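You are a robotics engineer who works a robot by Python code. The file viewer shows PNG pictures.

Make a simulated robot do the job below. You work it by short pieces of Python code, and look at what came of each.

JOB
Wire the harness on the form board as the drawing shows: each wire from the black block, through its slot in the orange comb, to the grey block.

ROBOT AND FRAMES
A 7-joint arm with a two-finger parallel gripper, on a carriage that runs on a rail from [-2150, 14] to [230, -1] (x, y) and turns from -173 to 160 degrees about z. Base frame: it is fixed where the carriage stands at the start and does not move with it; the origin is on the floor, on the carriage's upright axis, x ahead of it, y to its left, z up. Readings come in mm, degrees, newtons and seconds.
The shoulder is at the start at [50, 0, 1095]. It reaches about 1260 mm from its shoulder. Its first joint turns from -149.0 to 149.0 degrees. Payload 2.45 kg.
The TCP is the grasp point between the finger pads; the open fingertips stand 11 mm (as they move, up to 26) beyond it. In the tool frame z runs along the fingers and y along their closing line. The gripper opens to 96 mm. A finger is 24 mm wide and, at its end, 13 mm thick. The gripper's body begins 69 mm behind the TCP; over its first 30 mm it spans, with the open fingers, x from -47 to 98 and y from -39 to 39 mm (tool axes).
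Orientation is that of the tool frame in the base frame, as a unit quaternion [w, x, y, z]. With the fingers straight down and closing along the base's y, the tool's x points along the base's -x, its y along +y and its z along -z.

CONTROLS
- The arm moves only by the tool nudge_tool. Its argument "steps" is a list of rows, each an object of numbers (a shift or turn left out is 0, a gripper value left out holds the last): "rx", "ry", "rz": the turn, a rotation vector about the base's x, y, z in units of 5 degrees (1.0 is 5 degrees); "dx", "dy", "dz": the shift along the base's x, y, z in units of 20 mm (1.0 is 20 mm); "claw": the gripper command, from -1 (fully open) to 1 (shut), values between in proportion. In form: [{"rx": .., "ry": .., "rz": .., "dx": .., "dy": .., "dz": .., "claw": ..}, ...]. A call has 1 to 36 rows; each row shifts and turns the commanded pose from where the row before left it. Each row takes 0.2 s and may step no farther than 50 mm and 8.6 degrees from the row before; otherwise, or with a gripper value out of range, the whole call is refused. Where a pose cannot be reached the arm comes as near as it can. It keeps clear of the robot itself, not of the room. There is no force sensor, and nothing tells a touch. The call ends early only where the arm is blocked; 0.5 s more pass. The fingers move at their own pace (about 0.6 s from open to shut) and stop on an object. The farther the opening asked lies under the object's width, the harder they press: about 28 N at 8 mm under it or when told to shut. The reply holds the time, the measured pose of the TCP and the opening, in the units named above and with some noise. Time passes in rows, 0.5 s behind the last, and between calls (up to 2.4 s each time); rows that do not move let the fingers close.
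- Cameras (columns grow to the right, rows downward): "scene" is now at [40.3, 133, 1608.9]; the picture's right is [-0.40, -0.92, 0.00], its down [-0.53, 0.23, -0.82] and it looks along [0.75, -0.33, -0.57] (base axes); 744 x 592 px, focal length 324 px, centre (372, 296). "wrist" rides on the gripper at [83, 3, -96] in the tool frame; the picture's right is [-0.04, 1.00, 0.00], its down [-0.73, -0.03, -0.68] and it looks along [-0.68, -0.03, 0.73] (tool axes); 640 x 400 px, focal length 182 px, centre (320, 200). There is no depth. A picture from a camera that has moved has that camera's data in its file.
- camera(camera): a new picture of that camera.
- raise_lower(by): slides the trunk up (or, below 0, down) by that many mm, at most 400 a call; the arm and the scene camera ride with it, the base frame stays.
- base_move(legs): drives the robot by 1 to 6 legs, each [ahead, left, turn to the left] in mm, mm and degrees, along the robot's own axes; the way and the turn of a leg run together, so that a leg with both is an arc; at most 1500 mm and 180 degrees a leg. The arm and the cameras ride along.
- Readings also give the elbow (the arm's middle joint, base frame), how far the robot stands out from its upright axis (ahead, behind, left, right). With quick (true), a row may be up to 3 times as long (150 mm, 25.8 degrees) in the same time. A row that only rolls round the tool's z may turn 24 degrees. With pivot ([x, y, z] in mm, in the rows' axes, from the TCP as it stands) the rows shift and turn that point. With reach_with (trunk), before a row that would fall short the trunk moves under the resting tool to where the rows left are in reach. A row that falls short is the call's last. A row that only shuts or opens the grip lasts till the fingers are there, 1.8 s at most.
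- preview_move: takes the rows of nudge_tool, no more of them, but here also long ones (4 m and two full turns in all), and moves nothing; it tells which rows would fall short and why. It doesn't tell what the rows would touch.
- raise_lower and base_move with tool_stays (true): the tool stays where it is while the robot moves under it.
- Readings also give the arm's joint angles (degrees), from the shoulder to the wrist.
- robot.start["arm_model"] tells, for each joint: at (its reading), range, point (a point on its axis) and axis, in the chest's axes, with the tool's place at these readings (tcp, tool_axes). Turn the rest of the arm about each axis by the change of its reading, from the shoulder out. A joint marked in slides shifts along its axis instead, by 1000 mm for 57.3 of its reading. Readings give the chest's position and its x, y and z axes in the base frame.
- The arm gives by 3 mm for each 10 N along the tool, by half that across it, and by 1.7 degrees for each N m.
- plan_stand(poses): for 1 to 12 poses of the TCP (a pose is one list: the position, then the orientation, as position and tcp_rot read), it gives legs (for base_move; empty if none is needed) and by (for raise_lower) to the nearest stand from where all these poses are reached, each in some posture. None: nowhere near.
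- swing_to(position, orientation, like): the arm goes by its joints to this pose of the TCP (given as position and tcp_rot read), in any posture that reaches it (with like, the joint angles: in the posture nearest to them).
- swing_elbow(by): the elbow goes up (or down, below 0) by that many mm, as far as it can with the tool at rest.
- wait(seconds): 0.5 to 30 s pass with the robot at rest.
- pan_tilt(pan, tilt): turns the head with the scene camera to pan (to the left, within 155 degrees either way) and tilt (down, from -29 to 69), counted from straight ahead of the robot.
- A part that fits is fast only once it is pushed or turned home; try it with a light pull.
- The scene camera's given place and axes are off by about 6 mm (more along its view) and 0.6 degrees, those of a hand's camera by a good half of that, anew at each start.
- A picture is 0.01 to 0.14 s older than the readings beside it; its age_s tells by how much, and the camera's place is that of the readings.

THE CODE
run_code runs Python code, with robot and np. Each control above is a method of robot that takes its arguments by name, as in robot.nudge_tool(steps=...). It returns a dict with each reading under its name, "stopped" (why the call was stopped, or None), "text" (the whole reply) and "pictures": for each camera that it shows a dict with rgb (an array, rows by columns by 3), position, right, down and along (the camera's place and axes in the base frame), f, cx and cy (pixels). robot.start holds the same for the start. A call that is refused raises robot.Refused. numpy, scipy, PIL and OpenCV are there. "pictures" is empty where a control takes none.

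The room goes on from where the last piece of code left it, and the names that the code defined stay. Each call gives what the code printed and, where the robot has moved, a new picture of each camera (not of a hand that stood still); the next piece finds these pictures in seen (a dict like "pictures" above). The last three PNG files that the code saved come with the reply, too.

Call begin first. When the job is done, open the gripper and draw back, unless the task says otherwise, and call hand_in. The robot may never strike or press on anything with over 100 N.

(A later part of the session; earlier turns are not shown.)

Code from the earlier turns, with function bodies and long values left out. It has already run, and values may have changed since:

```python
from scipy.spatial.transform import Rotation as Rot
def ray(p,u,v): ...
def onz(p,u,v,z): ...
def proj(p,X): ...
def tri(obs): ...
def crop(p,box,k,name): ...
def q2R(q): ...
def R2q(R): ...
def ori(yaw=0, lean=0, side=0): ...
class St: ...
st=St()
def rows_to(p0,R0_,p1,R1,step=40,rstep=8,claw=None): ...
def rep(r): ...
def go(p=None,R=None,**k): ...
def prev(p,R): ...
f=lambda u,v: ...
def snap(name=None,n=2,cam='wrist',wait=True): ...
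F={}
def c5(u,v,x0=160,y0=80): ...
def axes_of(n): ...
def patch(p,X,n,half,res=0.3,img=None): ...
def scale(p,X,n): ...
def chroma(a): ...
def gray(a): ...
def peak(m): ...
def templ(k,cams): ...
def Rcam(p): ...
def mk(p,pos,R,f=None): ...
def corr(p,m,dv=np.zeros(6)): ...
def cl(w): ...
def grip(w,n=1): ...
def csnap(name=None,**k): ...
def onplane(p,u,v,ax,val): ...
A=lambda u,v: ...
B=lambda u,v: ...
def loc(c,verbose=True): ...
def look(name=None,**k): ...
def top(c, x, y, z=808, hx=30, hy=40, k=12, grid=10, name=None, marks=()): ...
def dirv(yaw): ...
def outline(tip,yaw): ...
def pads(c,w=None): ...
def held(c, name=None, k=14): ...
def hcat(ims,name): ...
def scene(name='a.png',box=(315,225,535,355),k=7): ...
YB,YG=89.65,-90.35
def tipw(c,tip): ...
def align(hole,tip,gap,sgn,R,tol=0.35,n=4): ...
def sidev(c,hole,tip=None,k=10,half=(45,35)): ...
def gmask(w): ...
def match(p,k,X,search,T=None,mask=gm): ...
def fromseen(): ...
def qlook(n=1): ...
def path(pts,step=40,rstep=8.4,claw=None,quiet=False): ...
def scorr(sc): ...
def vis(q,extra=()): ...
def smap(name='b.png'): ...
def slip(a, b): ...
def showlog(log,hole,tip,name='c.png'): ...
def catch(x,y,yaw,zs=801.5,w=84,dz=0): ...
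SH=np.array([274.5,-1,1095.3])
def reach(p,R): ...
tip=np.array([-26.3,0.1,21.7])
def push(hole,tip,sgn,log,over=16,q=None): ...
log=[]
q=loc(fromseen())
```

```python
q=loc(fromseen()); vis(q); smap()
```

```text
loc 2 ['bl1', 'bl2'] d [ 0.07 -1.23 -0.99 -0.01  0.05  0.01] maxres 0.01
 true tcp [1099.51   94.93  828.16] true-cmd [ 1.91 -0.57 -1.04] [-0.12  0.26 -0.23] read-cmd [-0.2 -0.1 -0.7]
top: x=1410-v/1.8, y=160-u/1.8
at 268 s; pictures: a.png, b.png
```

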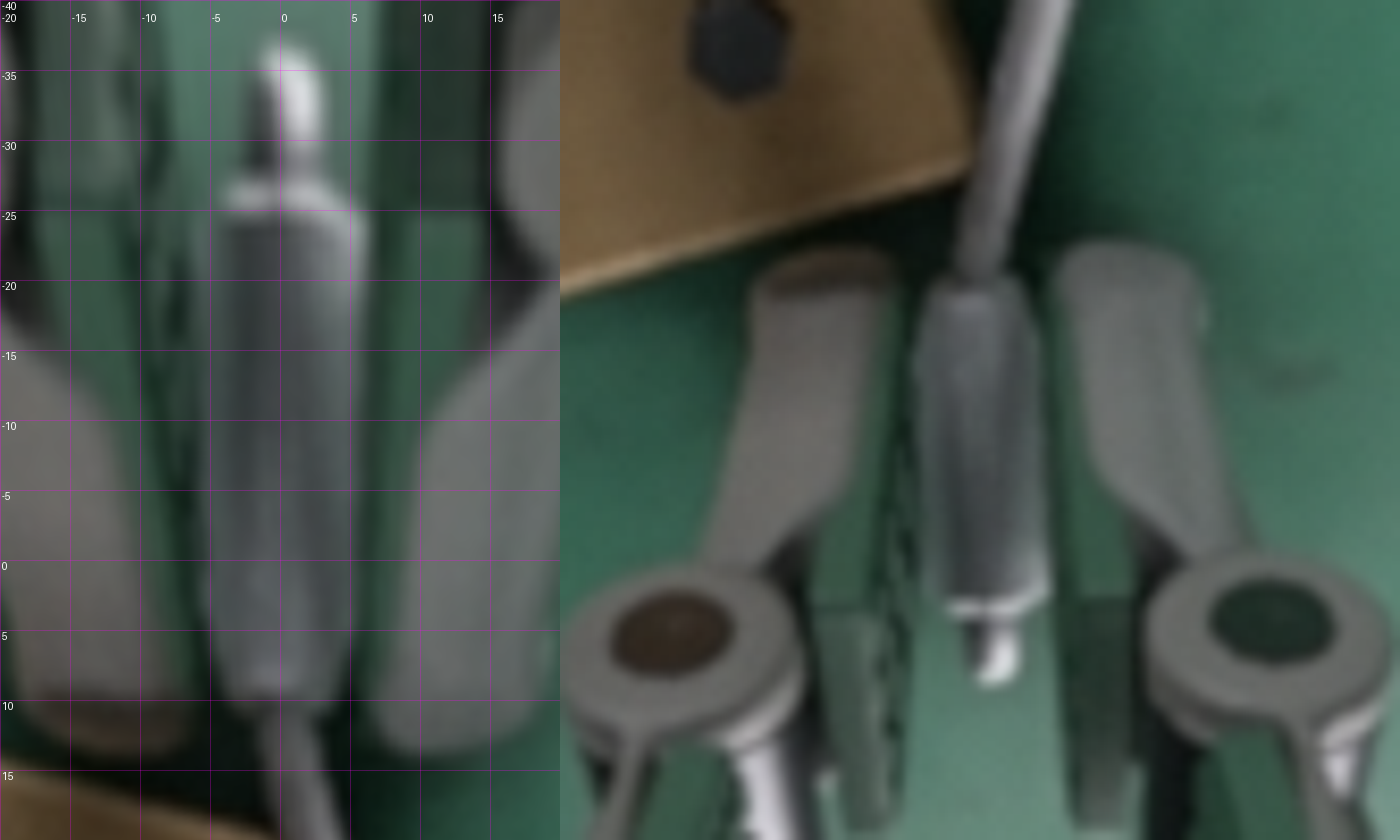

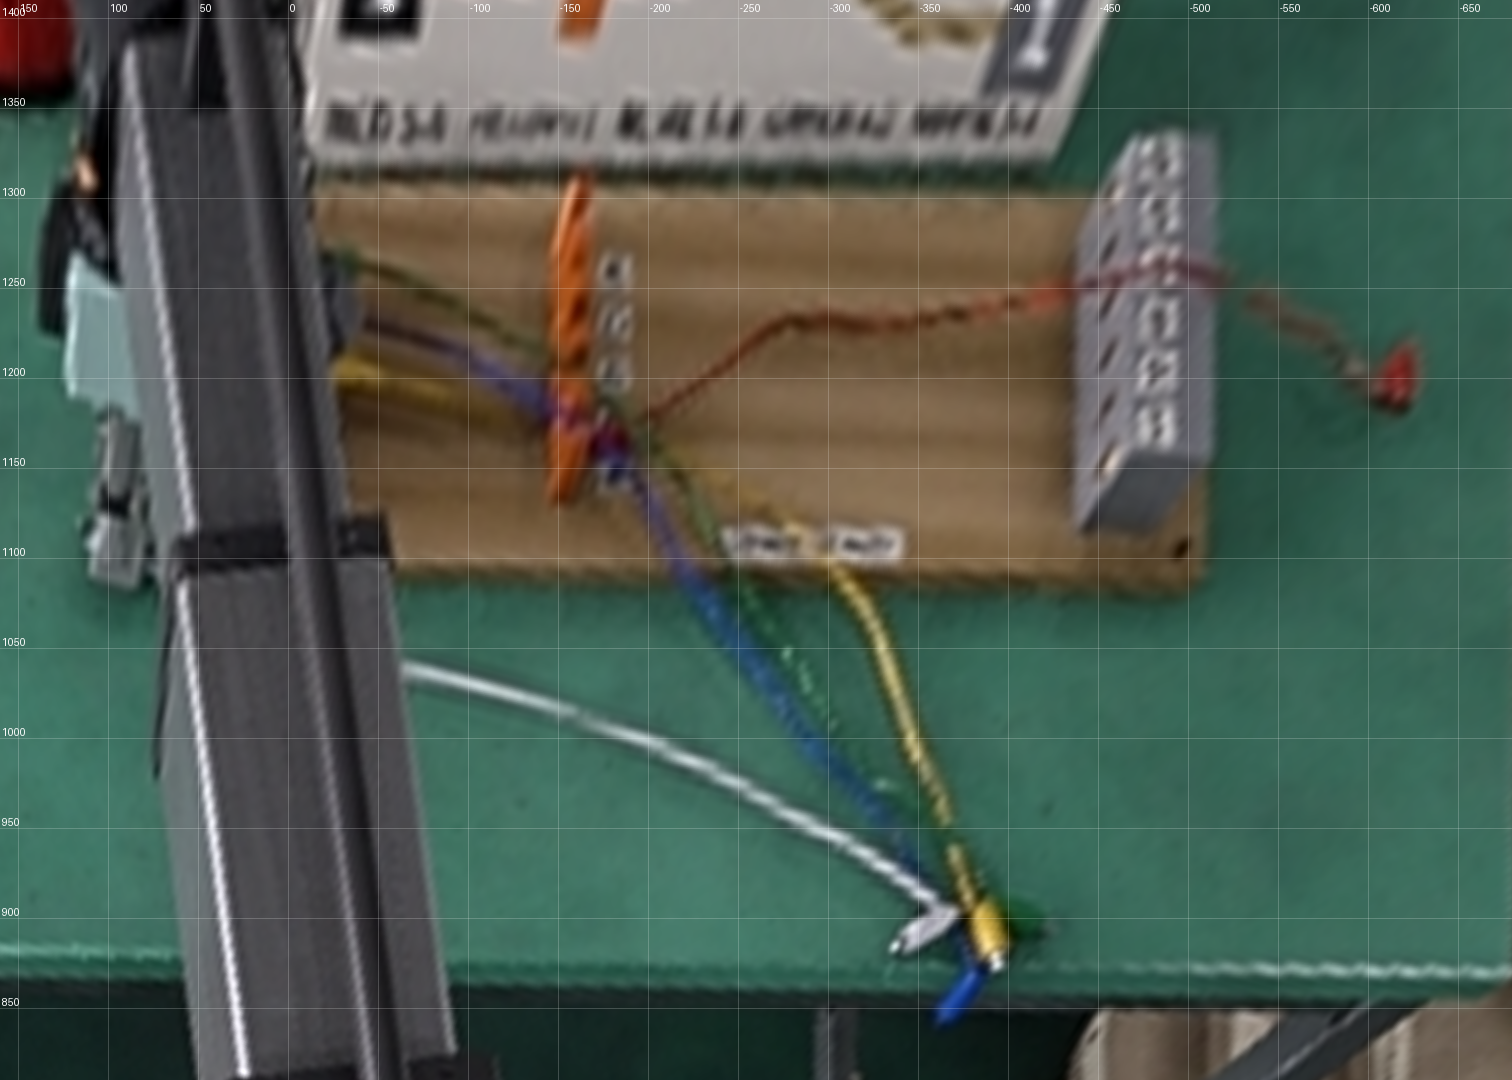

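```python
p_=st.p+[-14,8,0.6]
path([(p_,ori(78,0),10),('set',17),('hold',2),(p_+dirv(78)*3.5,None,5),('hold',2),('w',0),('hold',1)])
```

```text
t 273.6 pos [1085.4, 105.9, 829.5] err [ 1.07 -1.02 -0.3 ] rerr [-0.22  0.27 -0.34] grip 12.4 stop None
at 274 s; pictures: scene, wrist
```

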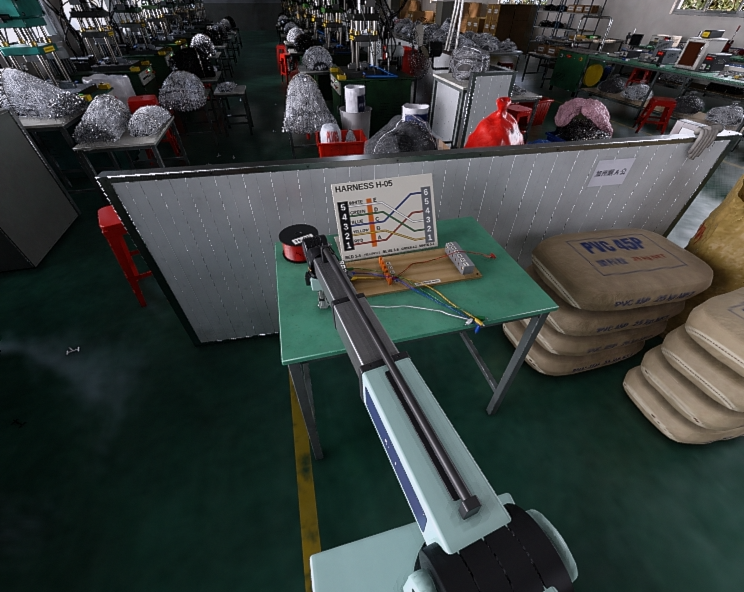

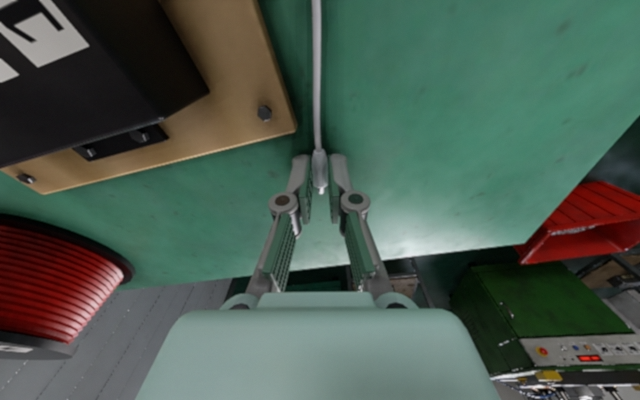

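```python
q=loc(fromseen()); vis(q); smap()
```

```text
loc: no features
 true tcp [1085.25  107.58  829.29] true-cmd [ 0.93  0.66 -0.51] [-0.05  0.19 -0.34] read-cmd [ 1.07 -1.02 -0.3 ]
top: x=1410-v/1.8, y=160-u/1.8
at 274 s; pictures: a.png, b.png
```

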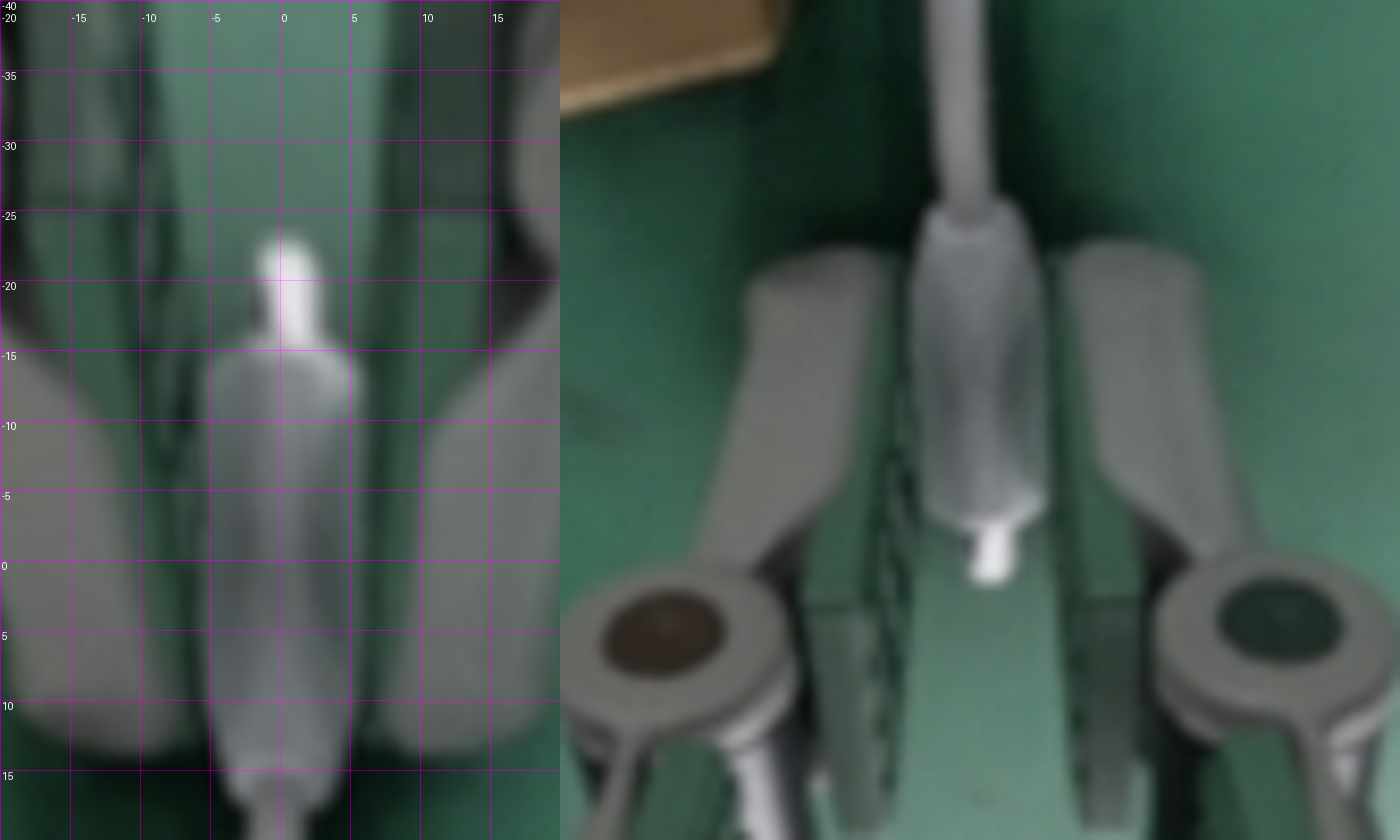

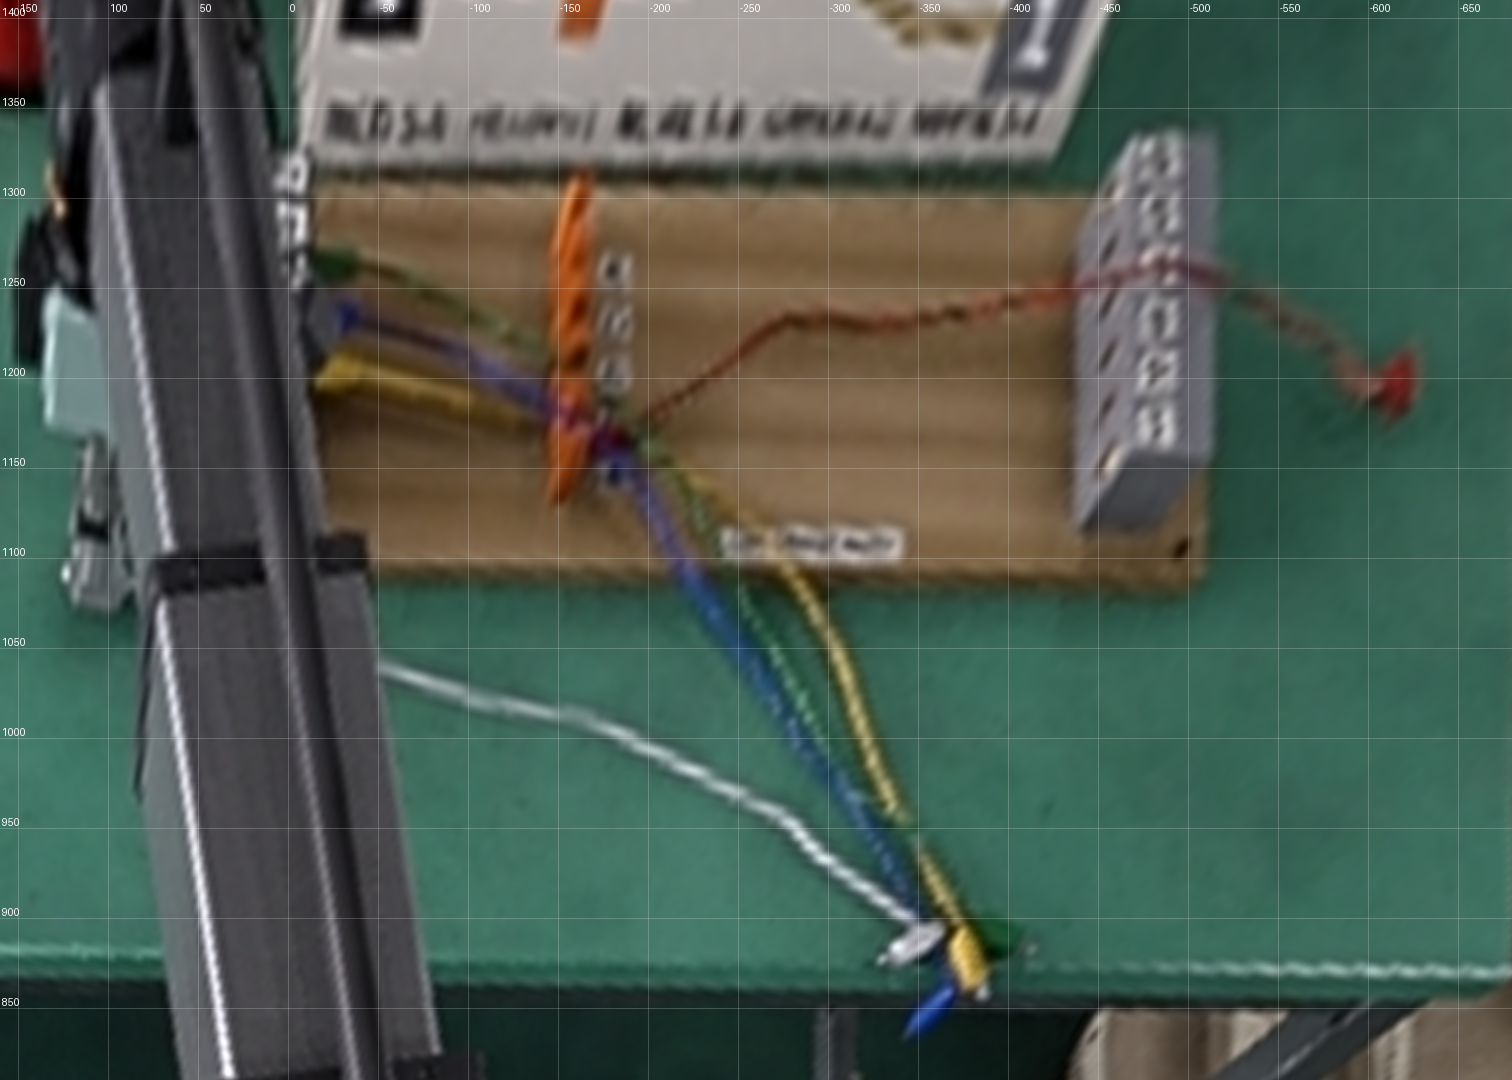

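```python
def tilt(R,deg,p):
    d=np.array(p,float)-SH; d[2]=0; d/=np.linalg.norm(d)
    return Rot.from_rotvec(np.cross(d,[0,0,1])*deg,degrees=True)*R
p1,p2=[930,-300,1370],[1030,-500,1370]
R=ori(YB)
print(reach(p1,tilt(R,22,p1)),reach(p2,tilt(R,22,p2)),tilt(R,22,p1).apply([0,0,1]))
path([('set',17),('hold',1),(st.p-dirv(78)*3.2,None,5),('hold',2),('w',0),('hold',1)])
```

```text
(np.float64(796.8), np.float64(104.6)) (np.float64(951.6), np.float64(98.0)) [ 0.34 -0.16 -0.93]
t 279.0 pos [1084.1, 103.8, 828.7] err [ 0.44  0.01 -1.1 ] rerr [-0.22  0.27 -0.34] grip 12.4 stop None
at 279 s; pictures: scene, wrist
```

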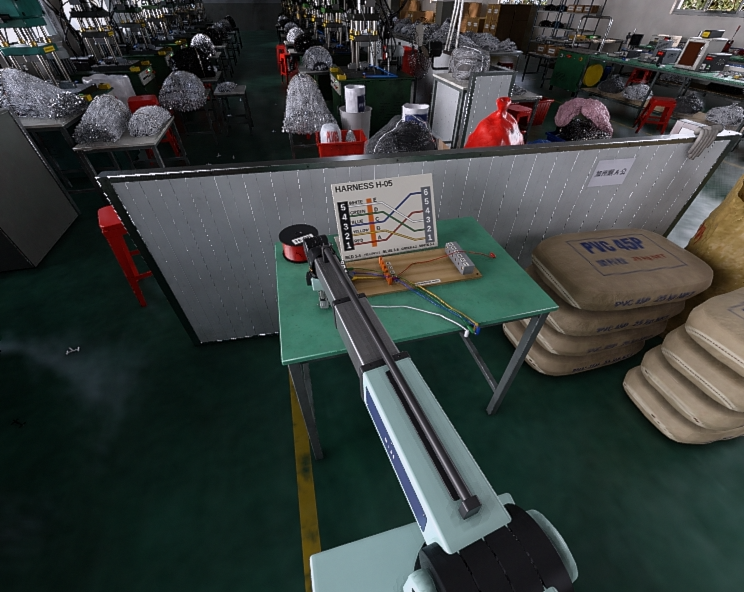

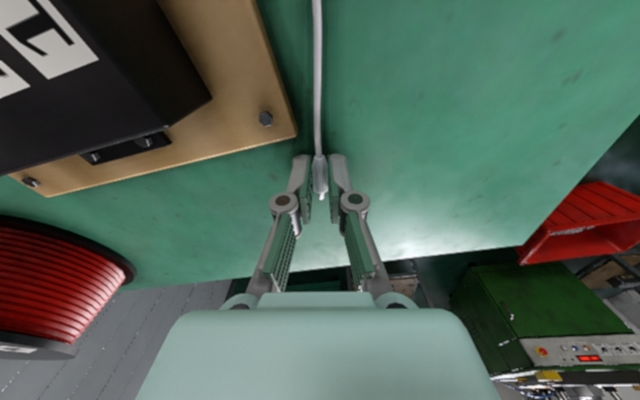

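```python
q=loc(fromseen()); vis(q); smap()
```

```text
loc: no features
 true tcp [1084.28  103.51  830.36] true-cmd [ 0.62 -0.28  0.56] [-0.14  0.2  -0.37] read-cmd [ 0.44  0.01 -1.1 ]
top: x=1410-v/1.8, y=160-u/1.8
at 279 s; pictures: a.png, b.png
```

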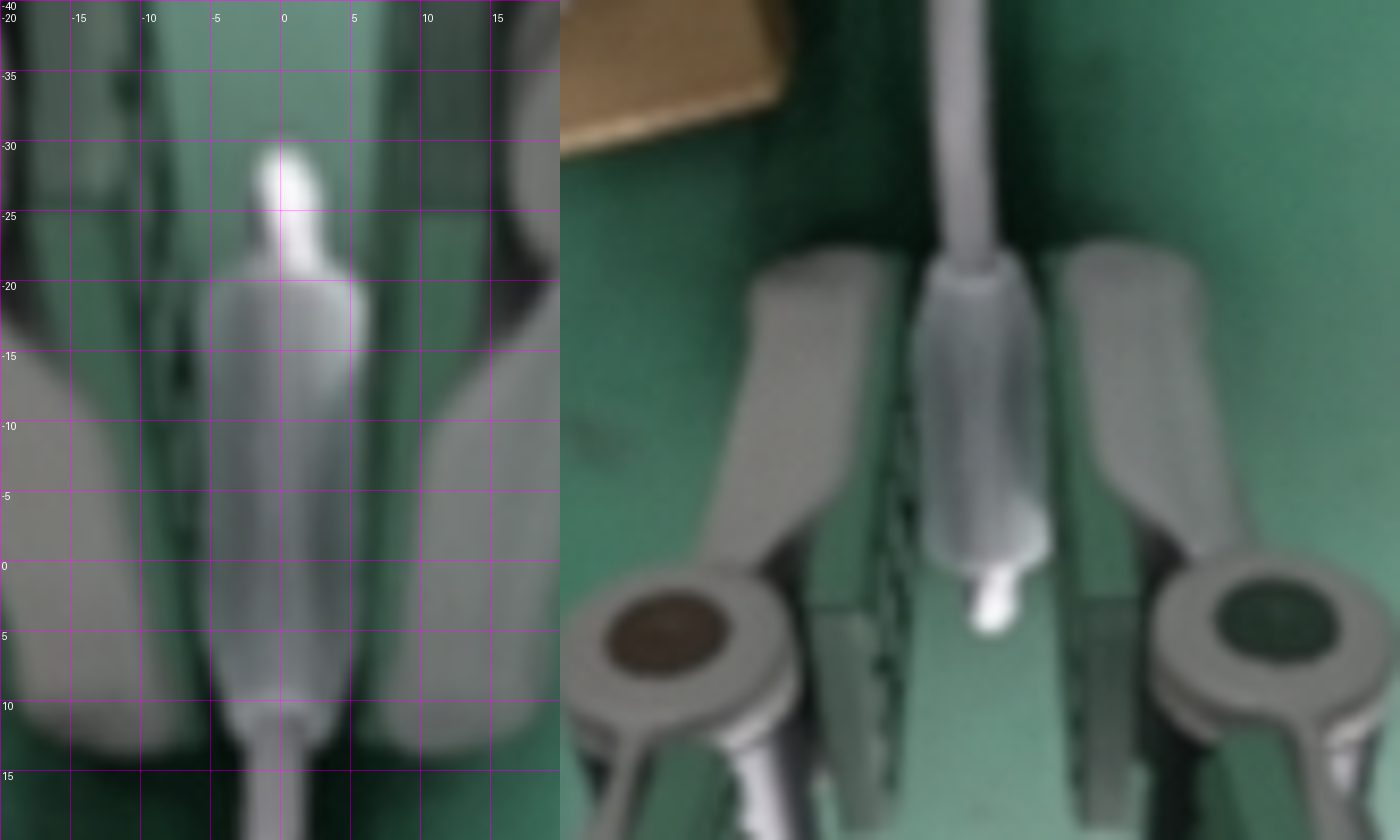

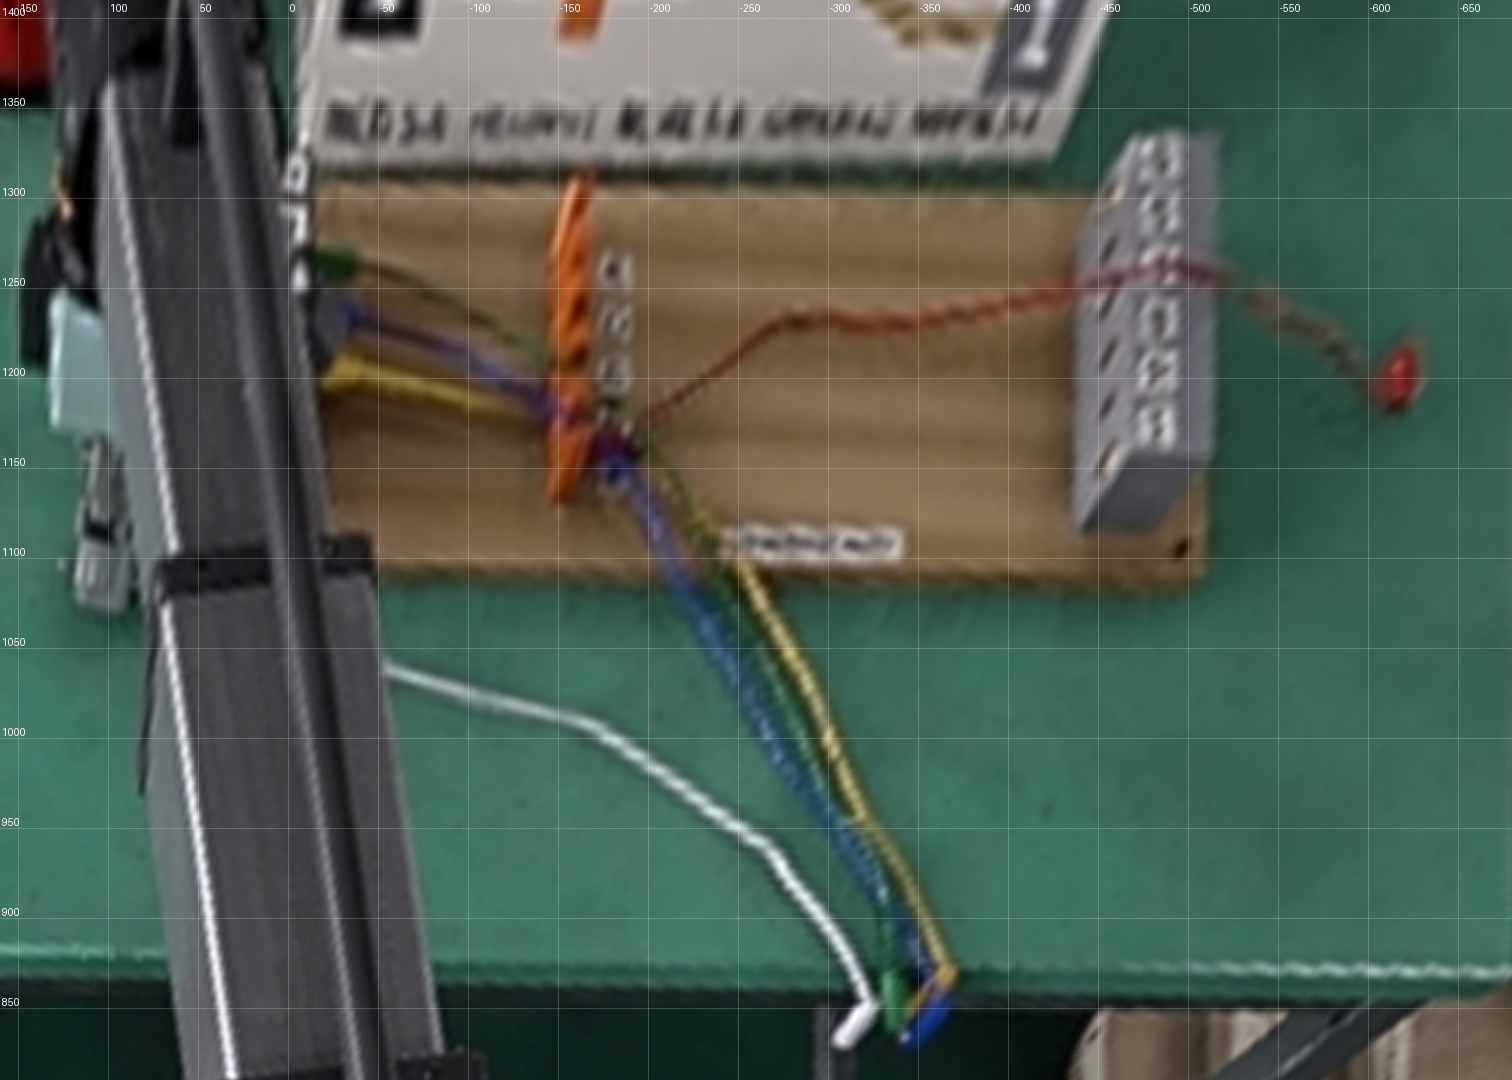

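```python
tip=np.array([-28.3,0.1,20.0]); R=ori(YB,-3); off=np.array([0.8,0.3,-0.3])
P=F['bh5'][0]-R.apply(tip)+[0,-6,0]-off
Ry=ori(YB)
path([(st.p+[-3,0,30],None,30),([1050,40,950],Ry,45),([950,-200,1170],tilt(Ry,8,p1),45),([930,-290,1370],tilt(Ry,20,p1),35),([1030,-490,1370],tilt(Ry,20,p2),28),('hold',2)])
log=[qlook()]
path([([1060,-440,1270],tilt(Ry,12,p2),30),([1170,-220,1080],Ry,45),([P[0],P[1]-4,925],R,45),(P+[0,-1,16],R,42),(P,R,16)])
```

```text
t 288.8 pos [1029.5, -490.2, 1369.5] err [-0.5 -0.2 -0.5] rerr [-0.22 -0.25 -0.32] grip 12.4 stop None
 loc: no features
 true tcp [1028.7  -489.41 1368.18] true-cmd [-1.3   0.59 -1.82] [-0.17 -0.14 -0.52] read-cmd [-0.5 -0.2 -0.5]
t 294.6 pos [1251.1, -38.4, 860.0] err [ 0.28 -2.25  1.55] rerr [ 0.16  0.06 -0.3 ] grip 12.4 stop None
at 295 s; pictures: scene, wrist
```

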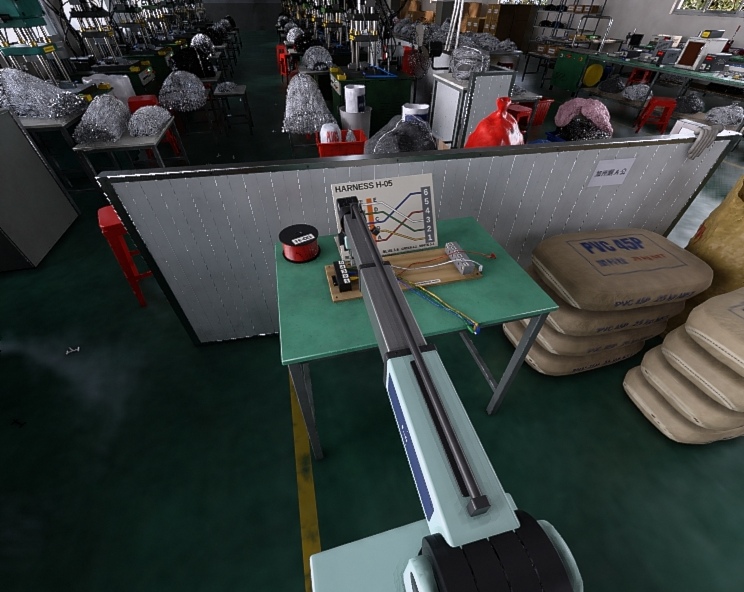

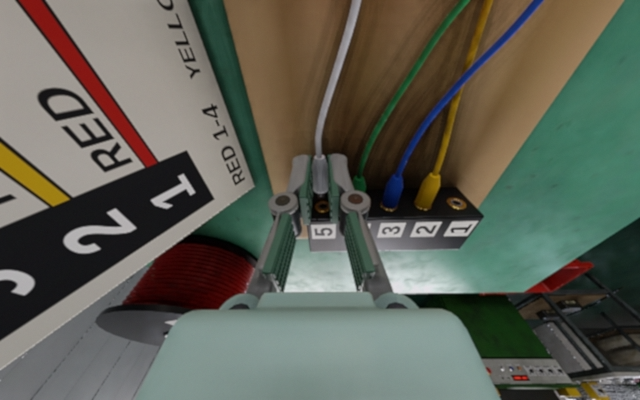

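```python
q=loc(fromseen()); print(F['bh5'][0]-tipw(q,tip)); hcat([held(log[0]),held(q),sidev(q,'bh5',tip,k=8)],'a.png'); smap()
```

```text
loc 4 ['bl1', 'bl2', 'bl3', 'bl5'] d [ 1.07 -1.63  0.56 -0.01  0.12 -0.03] maxres 0.07
 true tcp [1252.75  -36.6   858.7 ] true-cmd [ 1.92 -0.45  0.25] [ 0.17  0.08 -0.44] read-cmd [ 0.28 -2.25  1.55]
[-1.3   6.69 -0.63]
top: x=1410-v/1.8, y=160-u/1.8
at 295 s; pictures: a.png, b.png
```

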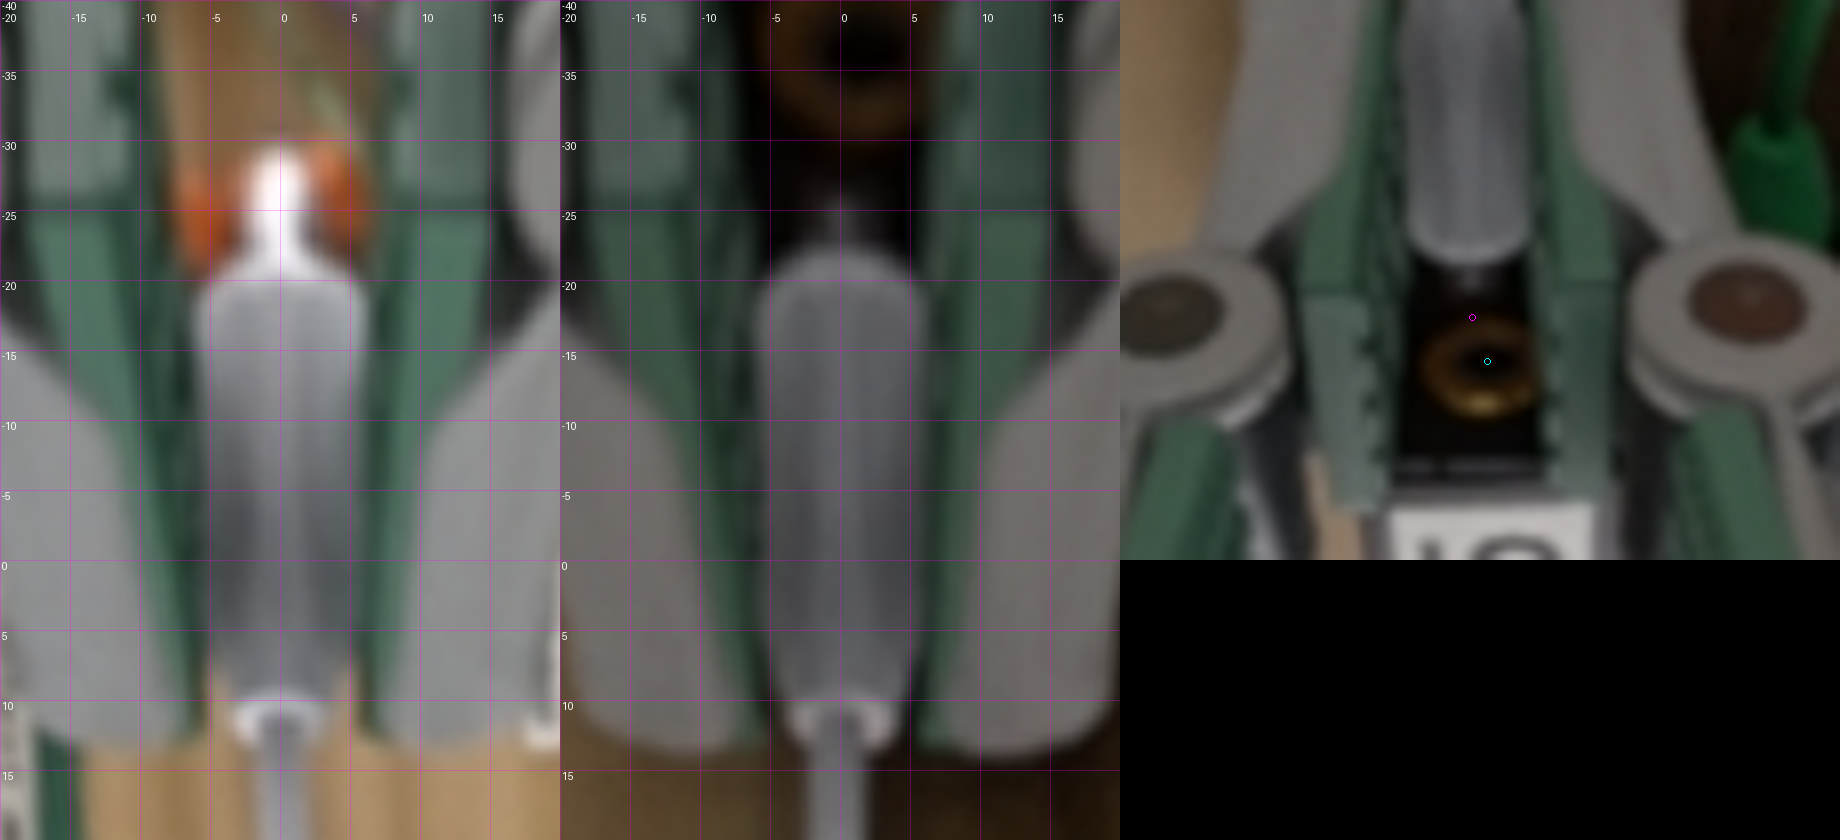

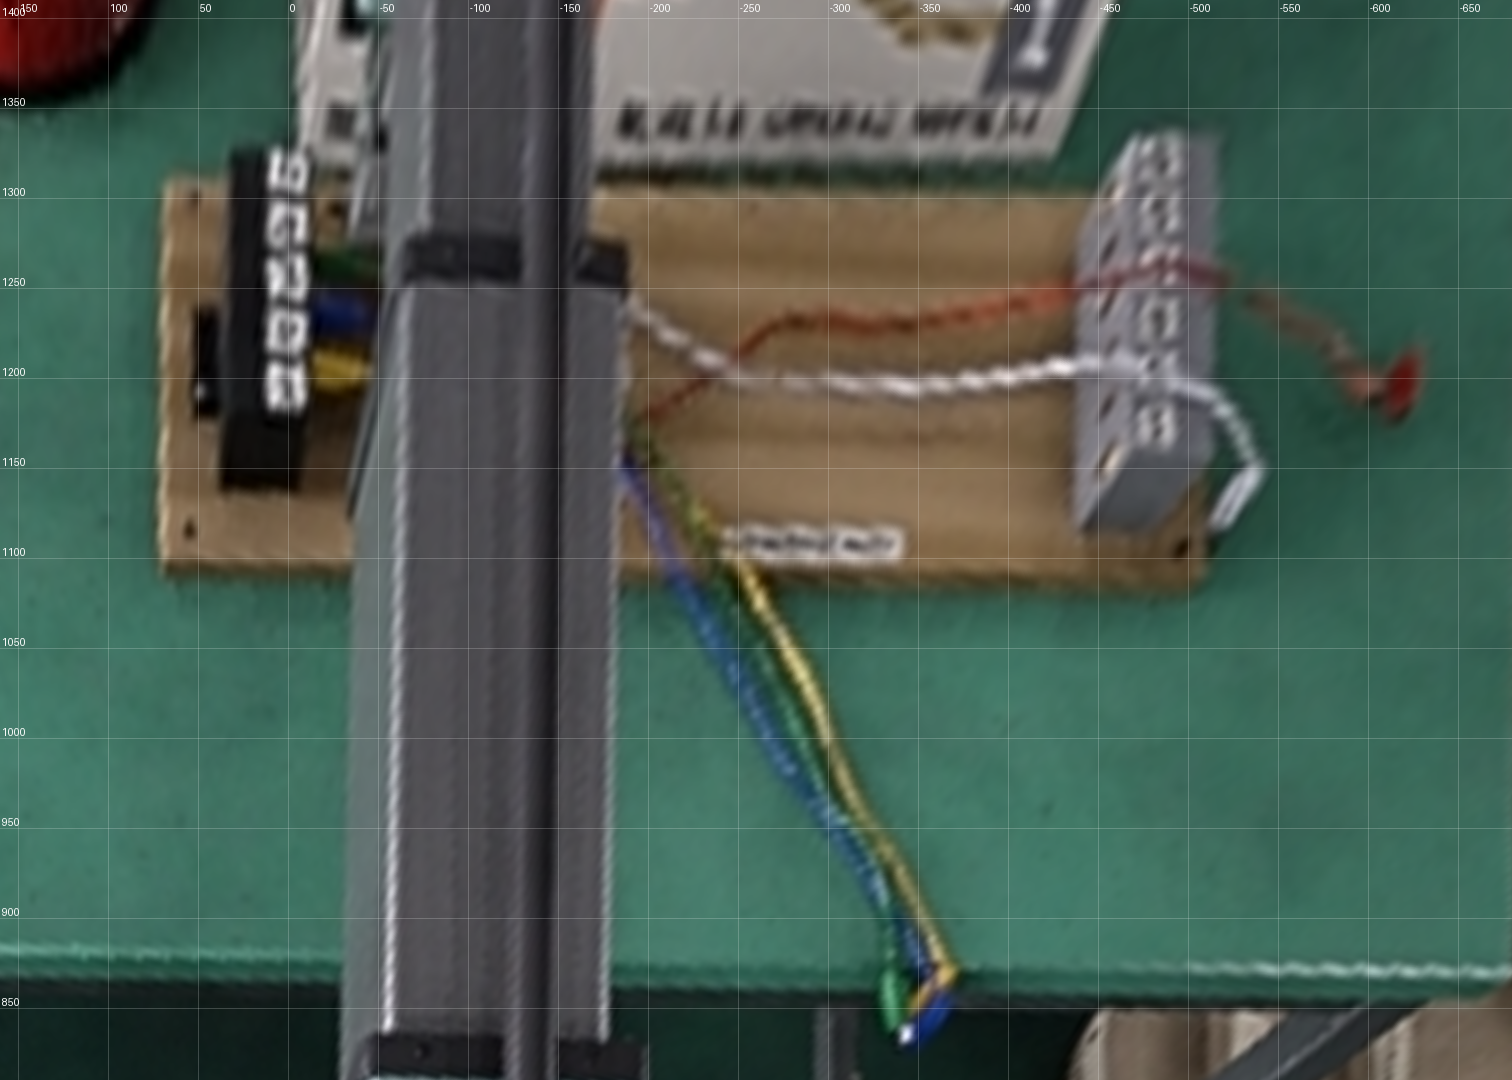

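```python
log=[]
try:
    ph=push('bh5',tip,1,log,q=q)
    path([(ph,None,4),('w',18),(ph+[0,0,30],None,15),(ph+[-20,-20,65],None,48),('set',84),([1180,-200,950],ori(45,0),48),([1150,-330,960],ori(0,-12),48)])
finally:
    showlog(log,'bh5',tip)
```

```text
tip err [-1.3   1.69 -0.63]
 loc 3 ['bl1', 'bl2', 'bl3'] d [-0.01 -0.14 -0.56 -0.02 -0.05  0.02] maxres 0.02
 true tcp [1251.69  -18.8   858.54] true-cmd [ 2.17 -5.34  0.72] [-0.62 -0.15 -0.3 ] read-cmd [ 1.28 -7.84 -0.02]
  depth 10.81363935773614 slip (np.float64(-0.2125), 0.9773277640342712) lat [ -0.27 -10.81  -0.09]
 loc 3 ['bl1', 'bl2', 'bl3'] d [ 0.77 -1.23  0.21 -0.02  0.05 -0.02] maxres 0.04
 true tcp [1251.62  -18.62  858.19] true-cmd [2.1  2.53 0.37] [ 0.32 -0.29 -0.17] read-cmd [ 0.48  2.25 -0.32]
  depth under pull 11.349244155589744
t 307.2 pos [1150.3, -331.0, 959.3] err [ 0.3 -1.  -0.7] rerr [-0.02  0.29 -0.23] grip 84.0 stop None
at 308 s; pictures: scene, wrist, c.png
```

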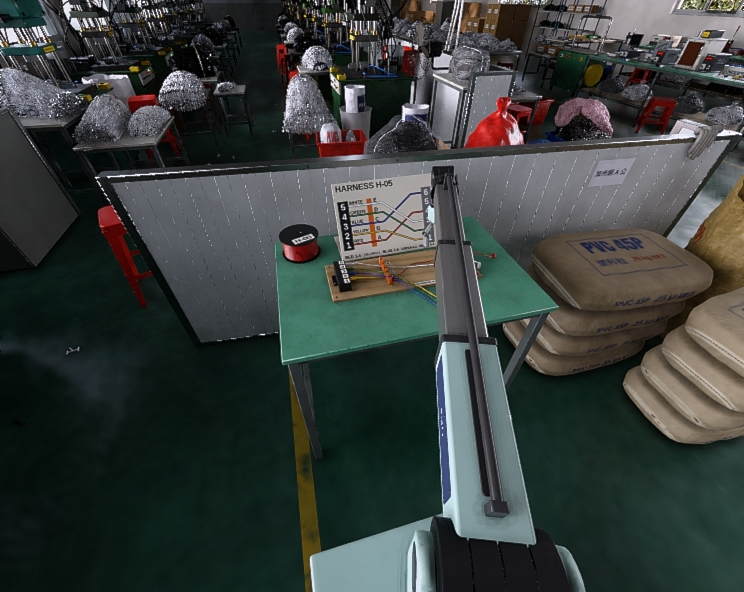

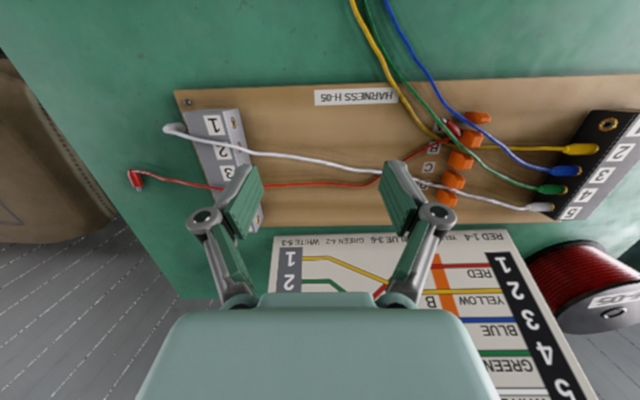

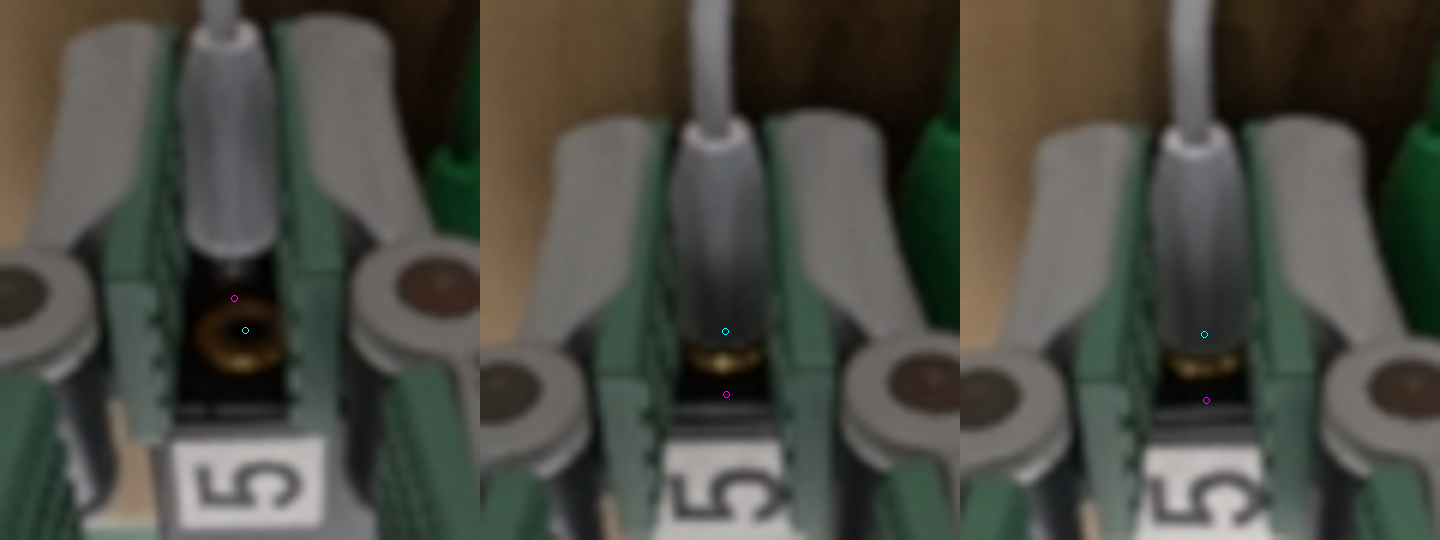

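```python
q=loc(fromseen()); top(q,1170,-300,z=816,hx=160,hy=360,k=2.5,grid=50,name='a.png'); smap()
```

```text
loc 8 ['bh1', 'bl2', 'bl3', 'bl4', 'bl5', 'gl1', 'gl2', 'H2'] d [-0.22 -0.93 -0.68  0.04  0.04 -0.12] maxres 0.19
 true tcp [1149.67 -330.46  959.86] true-cmd [-0.33 -0.46 -0.14] [-0.02  0.27 -0.33] read-cmd [ 0.3 -1.  -0.7]
top: x=1330-v/2.5, y=60-u/2.5
top: x=1410-v/1.8, y=160-u/1.8
at 308 s; pictures: a.png, b.png
```

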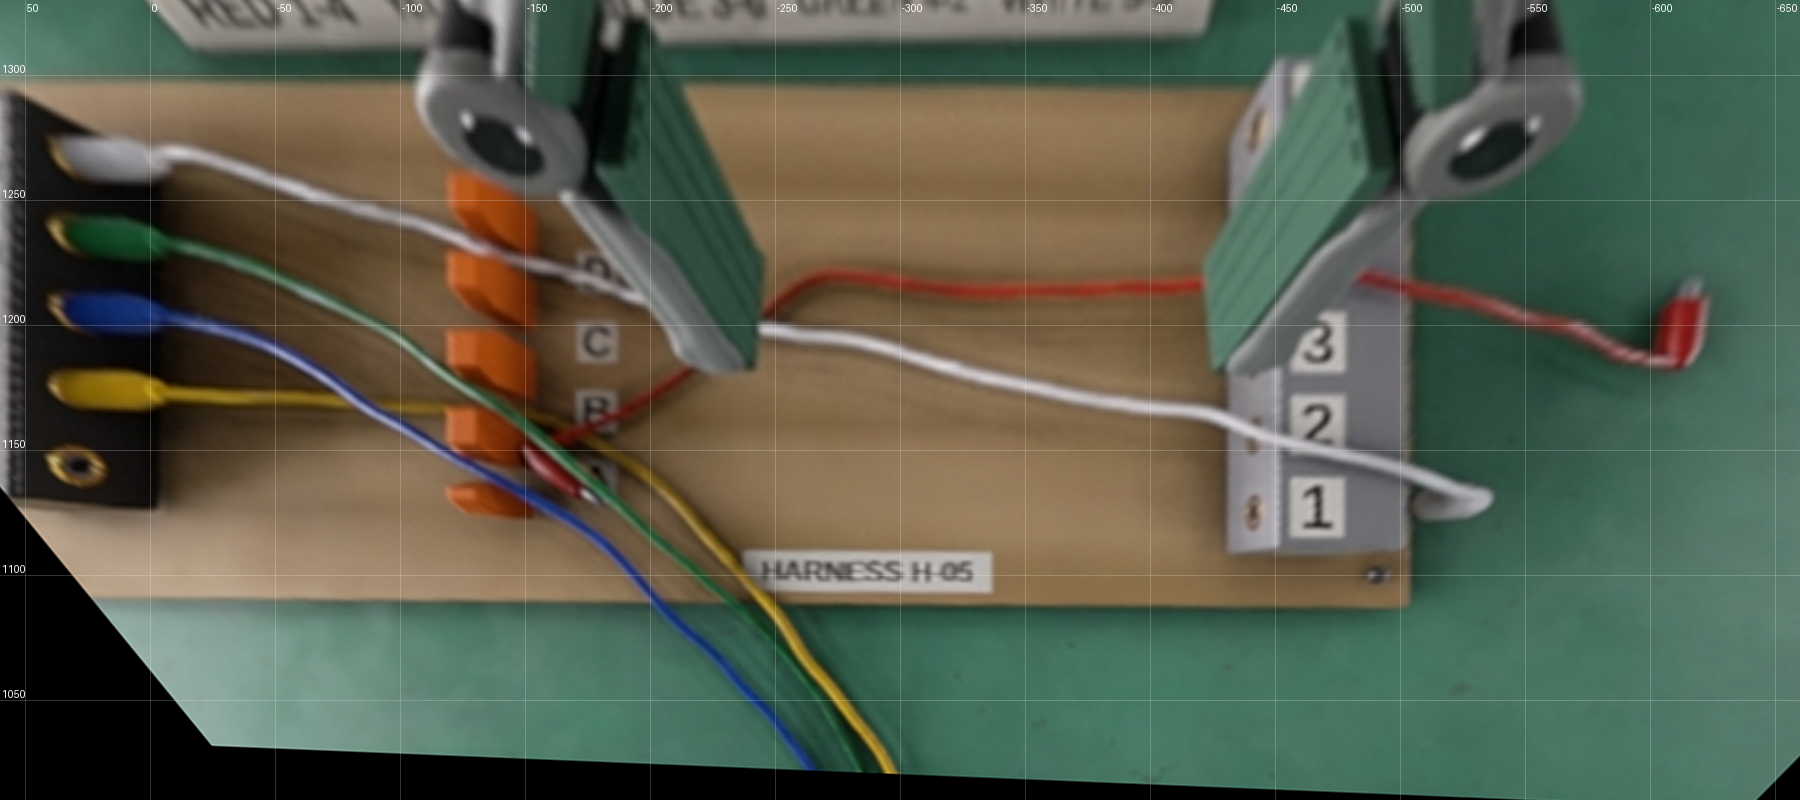

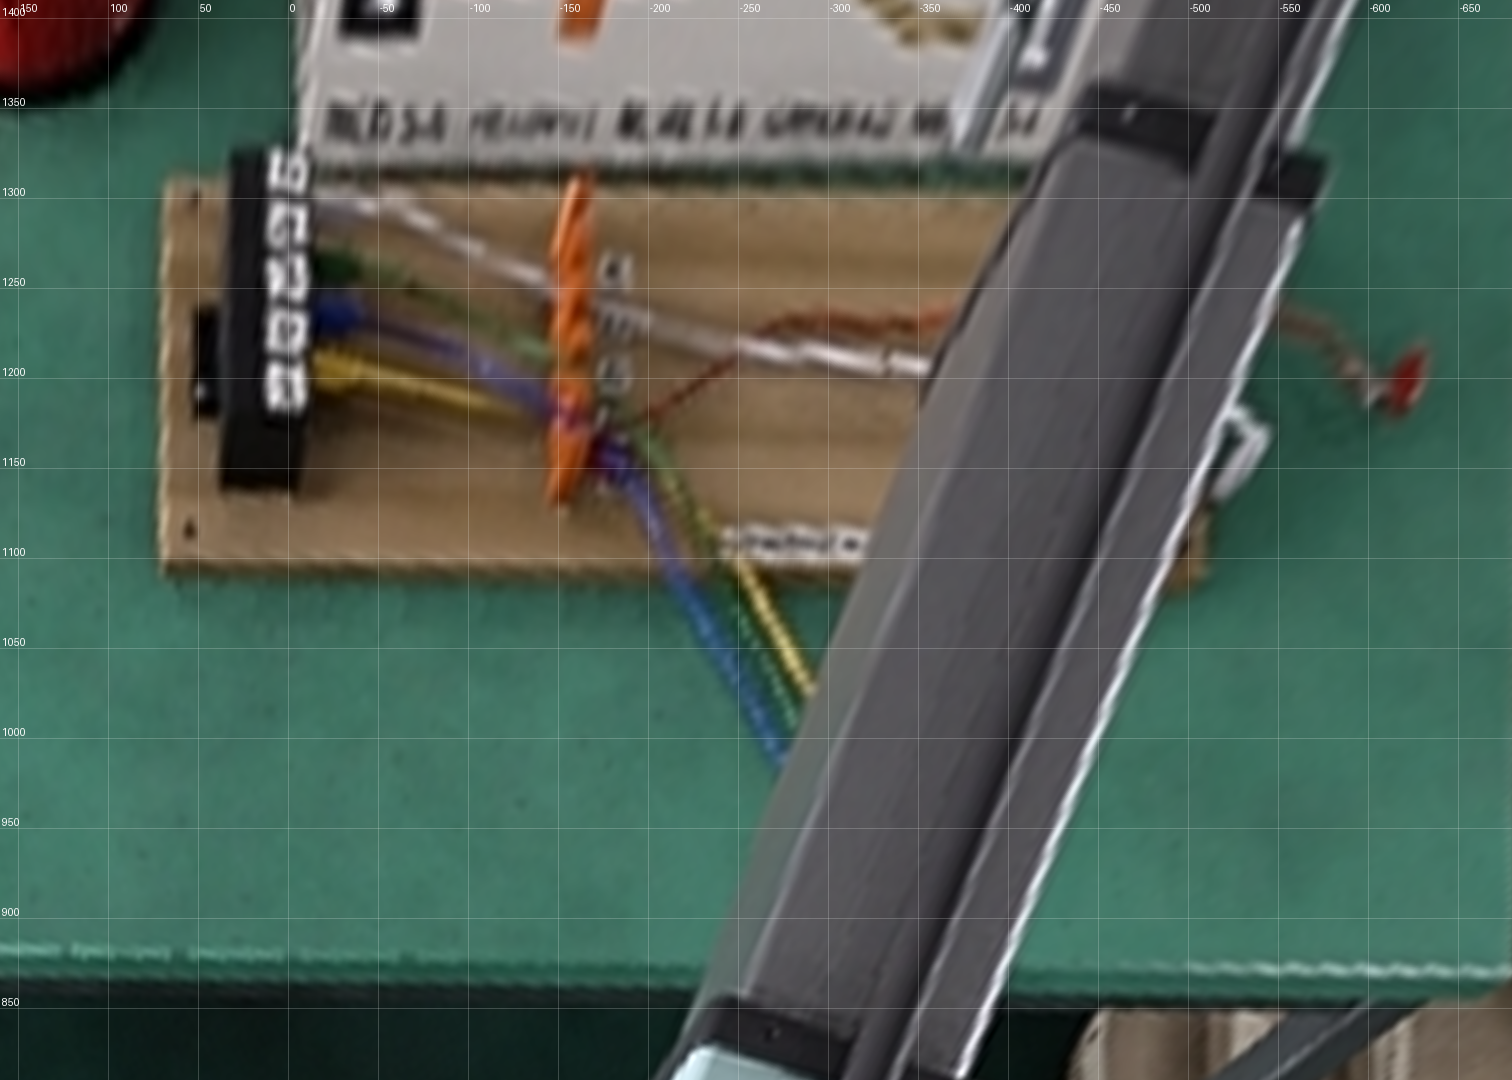

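```python
Rr=ori(-15,20)
print(reach([1180,-608,880],Rr),reach([1190,-611,831],Rr))
path([('set',60),([1130,-480,960],ori(-10,8),45),([1170,-604,885],Rr,40)])
```

```text
(np.float64(1020.4), np.float64(70.6)) (np.float64(1032.0), np.float64(67.9))
t 313.0 pos [1169.3, -605.0, 887.8] err [-0.7 -1.   2.8] rerr [0.08 0.13 0.08] grip 60.2 stop None
at 313 s; pictures: scene, wrist
```

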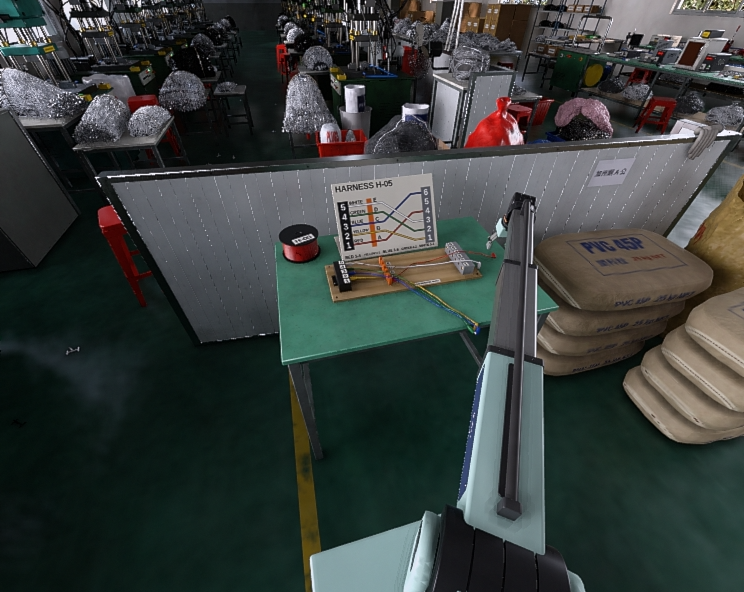

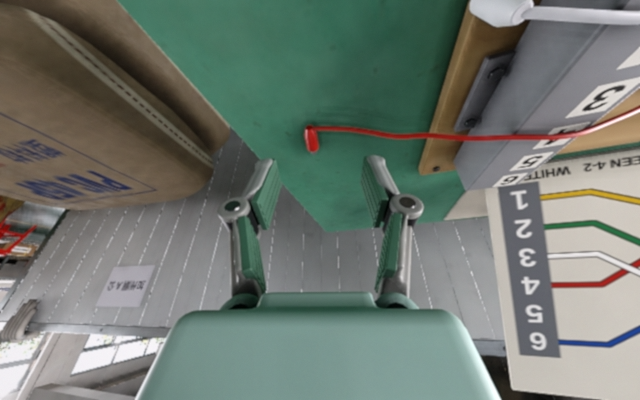

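```python
q2=loc(fromseen()); hcat([top(q2,1200,-600,z=807.5,hx=60,hy=50,k=8,grid=10),top(q,1200,-600,z=807.5,hx=60,hy=50,k=8,grid=10)],'a.png'); smap()
```

```text
loc 2 ['gl3', 'gl5'] d [ 0.49 -0.71  1.17  0.01 -0.14 -0.06] maxres 0.03
 true tcp [1169.49 -604.83  887.39] true-cmd [-0.51 -0.83  2.39] [ 0.08 -0.07 -0.22] read-cmd [-0.7 -1.   2.8]
top: x=1260-v/8, y=-550-u/8
top: x=1260-v/8, y=-550-u/8
top: x=1410-v/1.8, y=160-u/1.8
at 313 s; pictures: a.png, b.png
```

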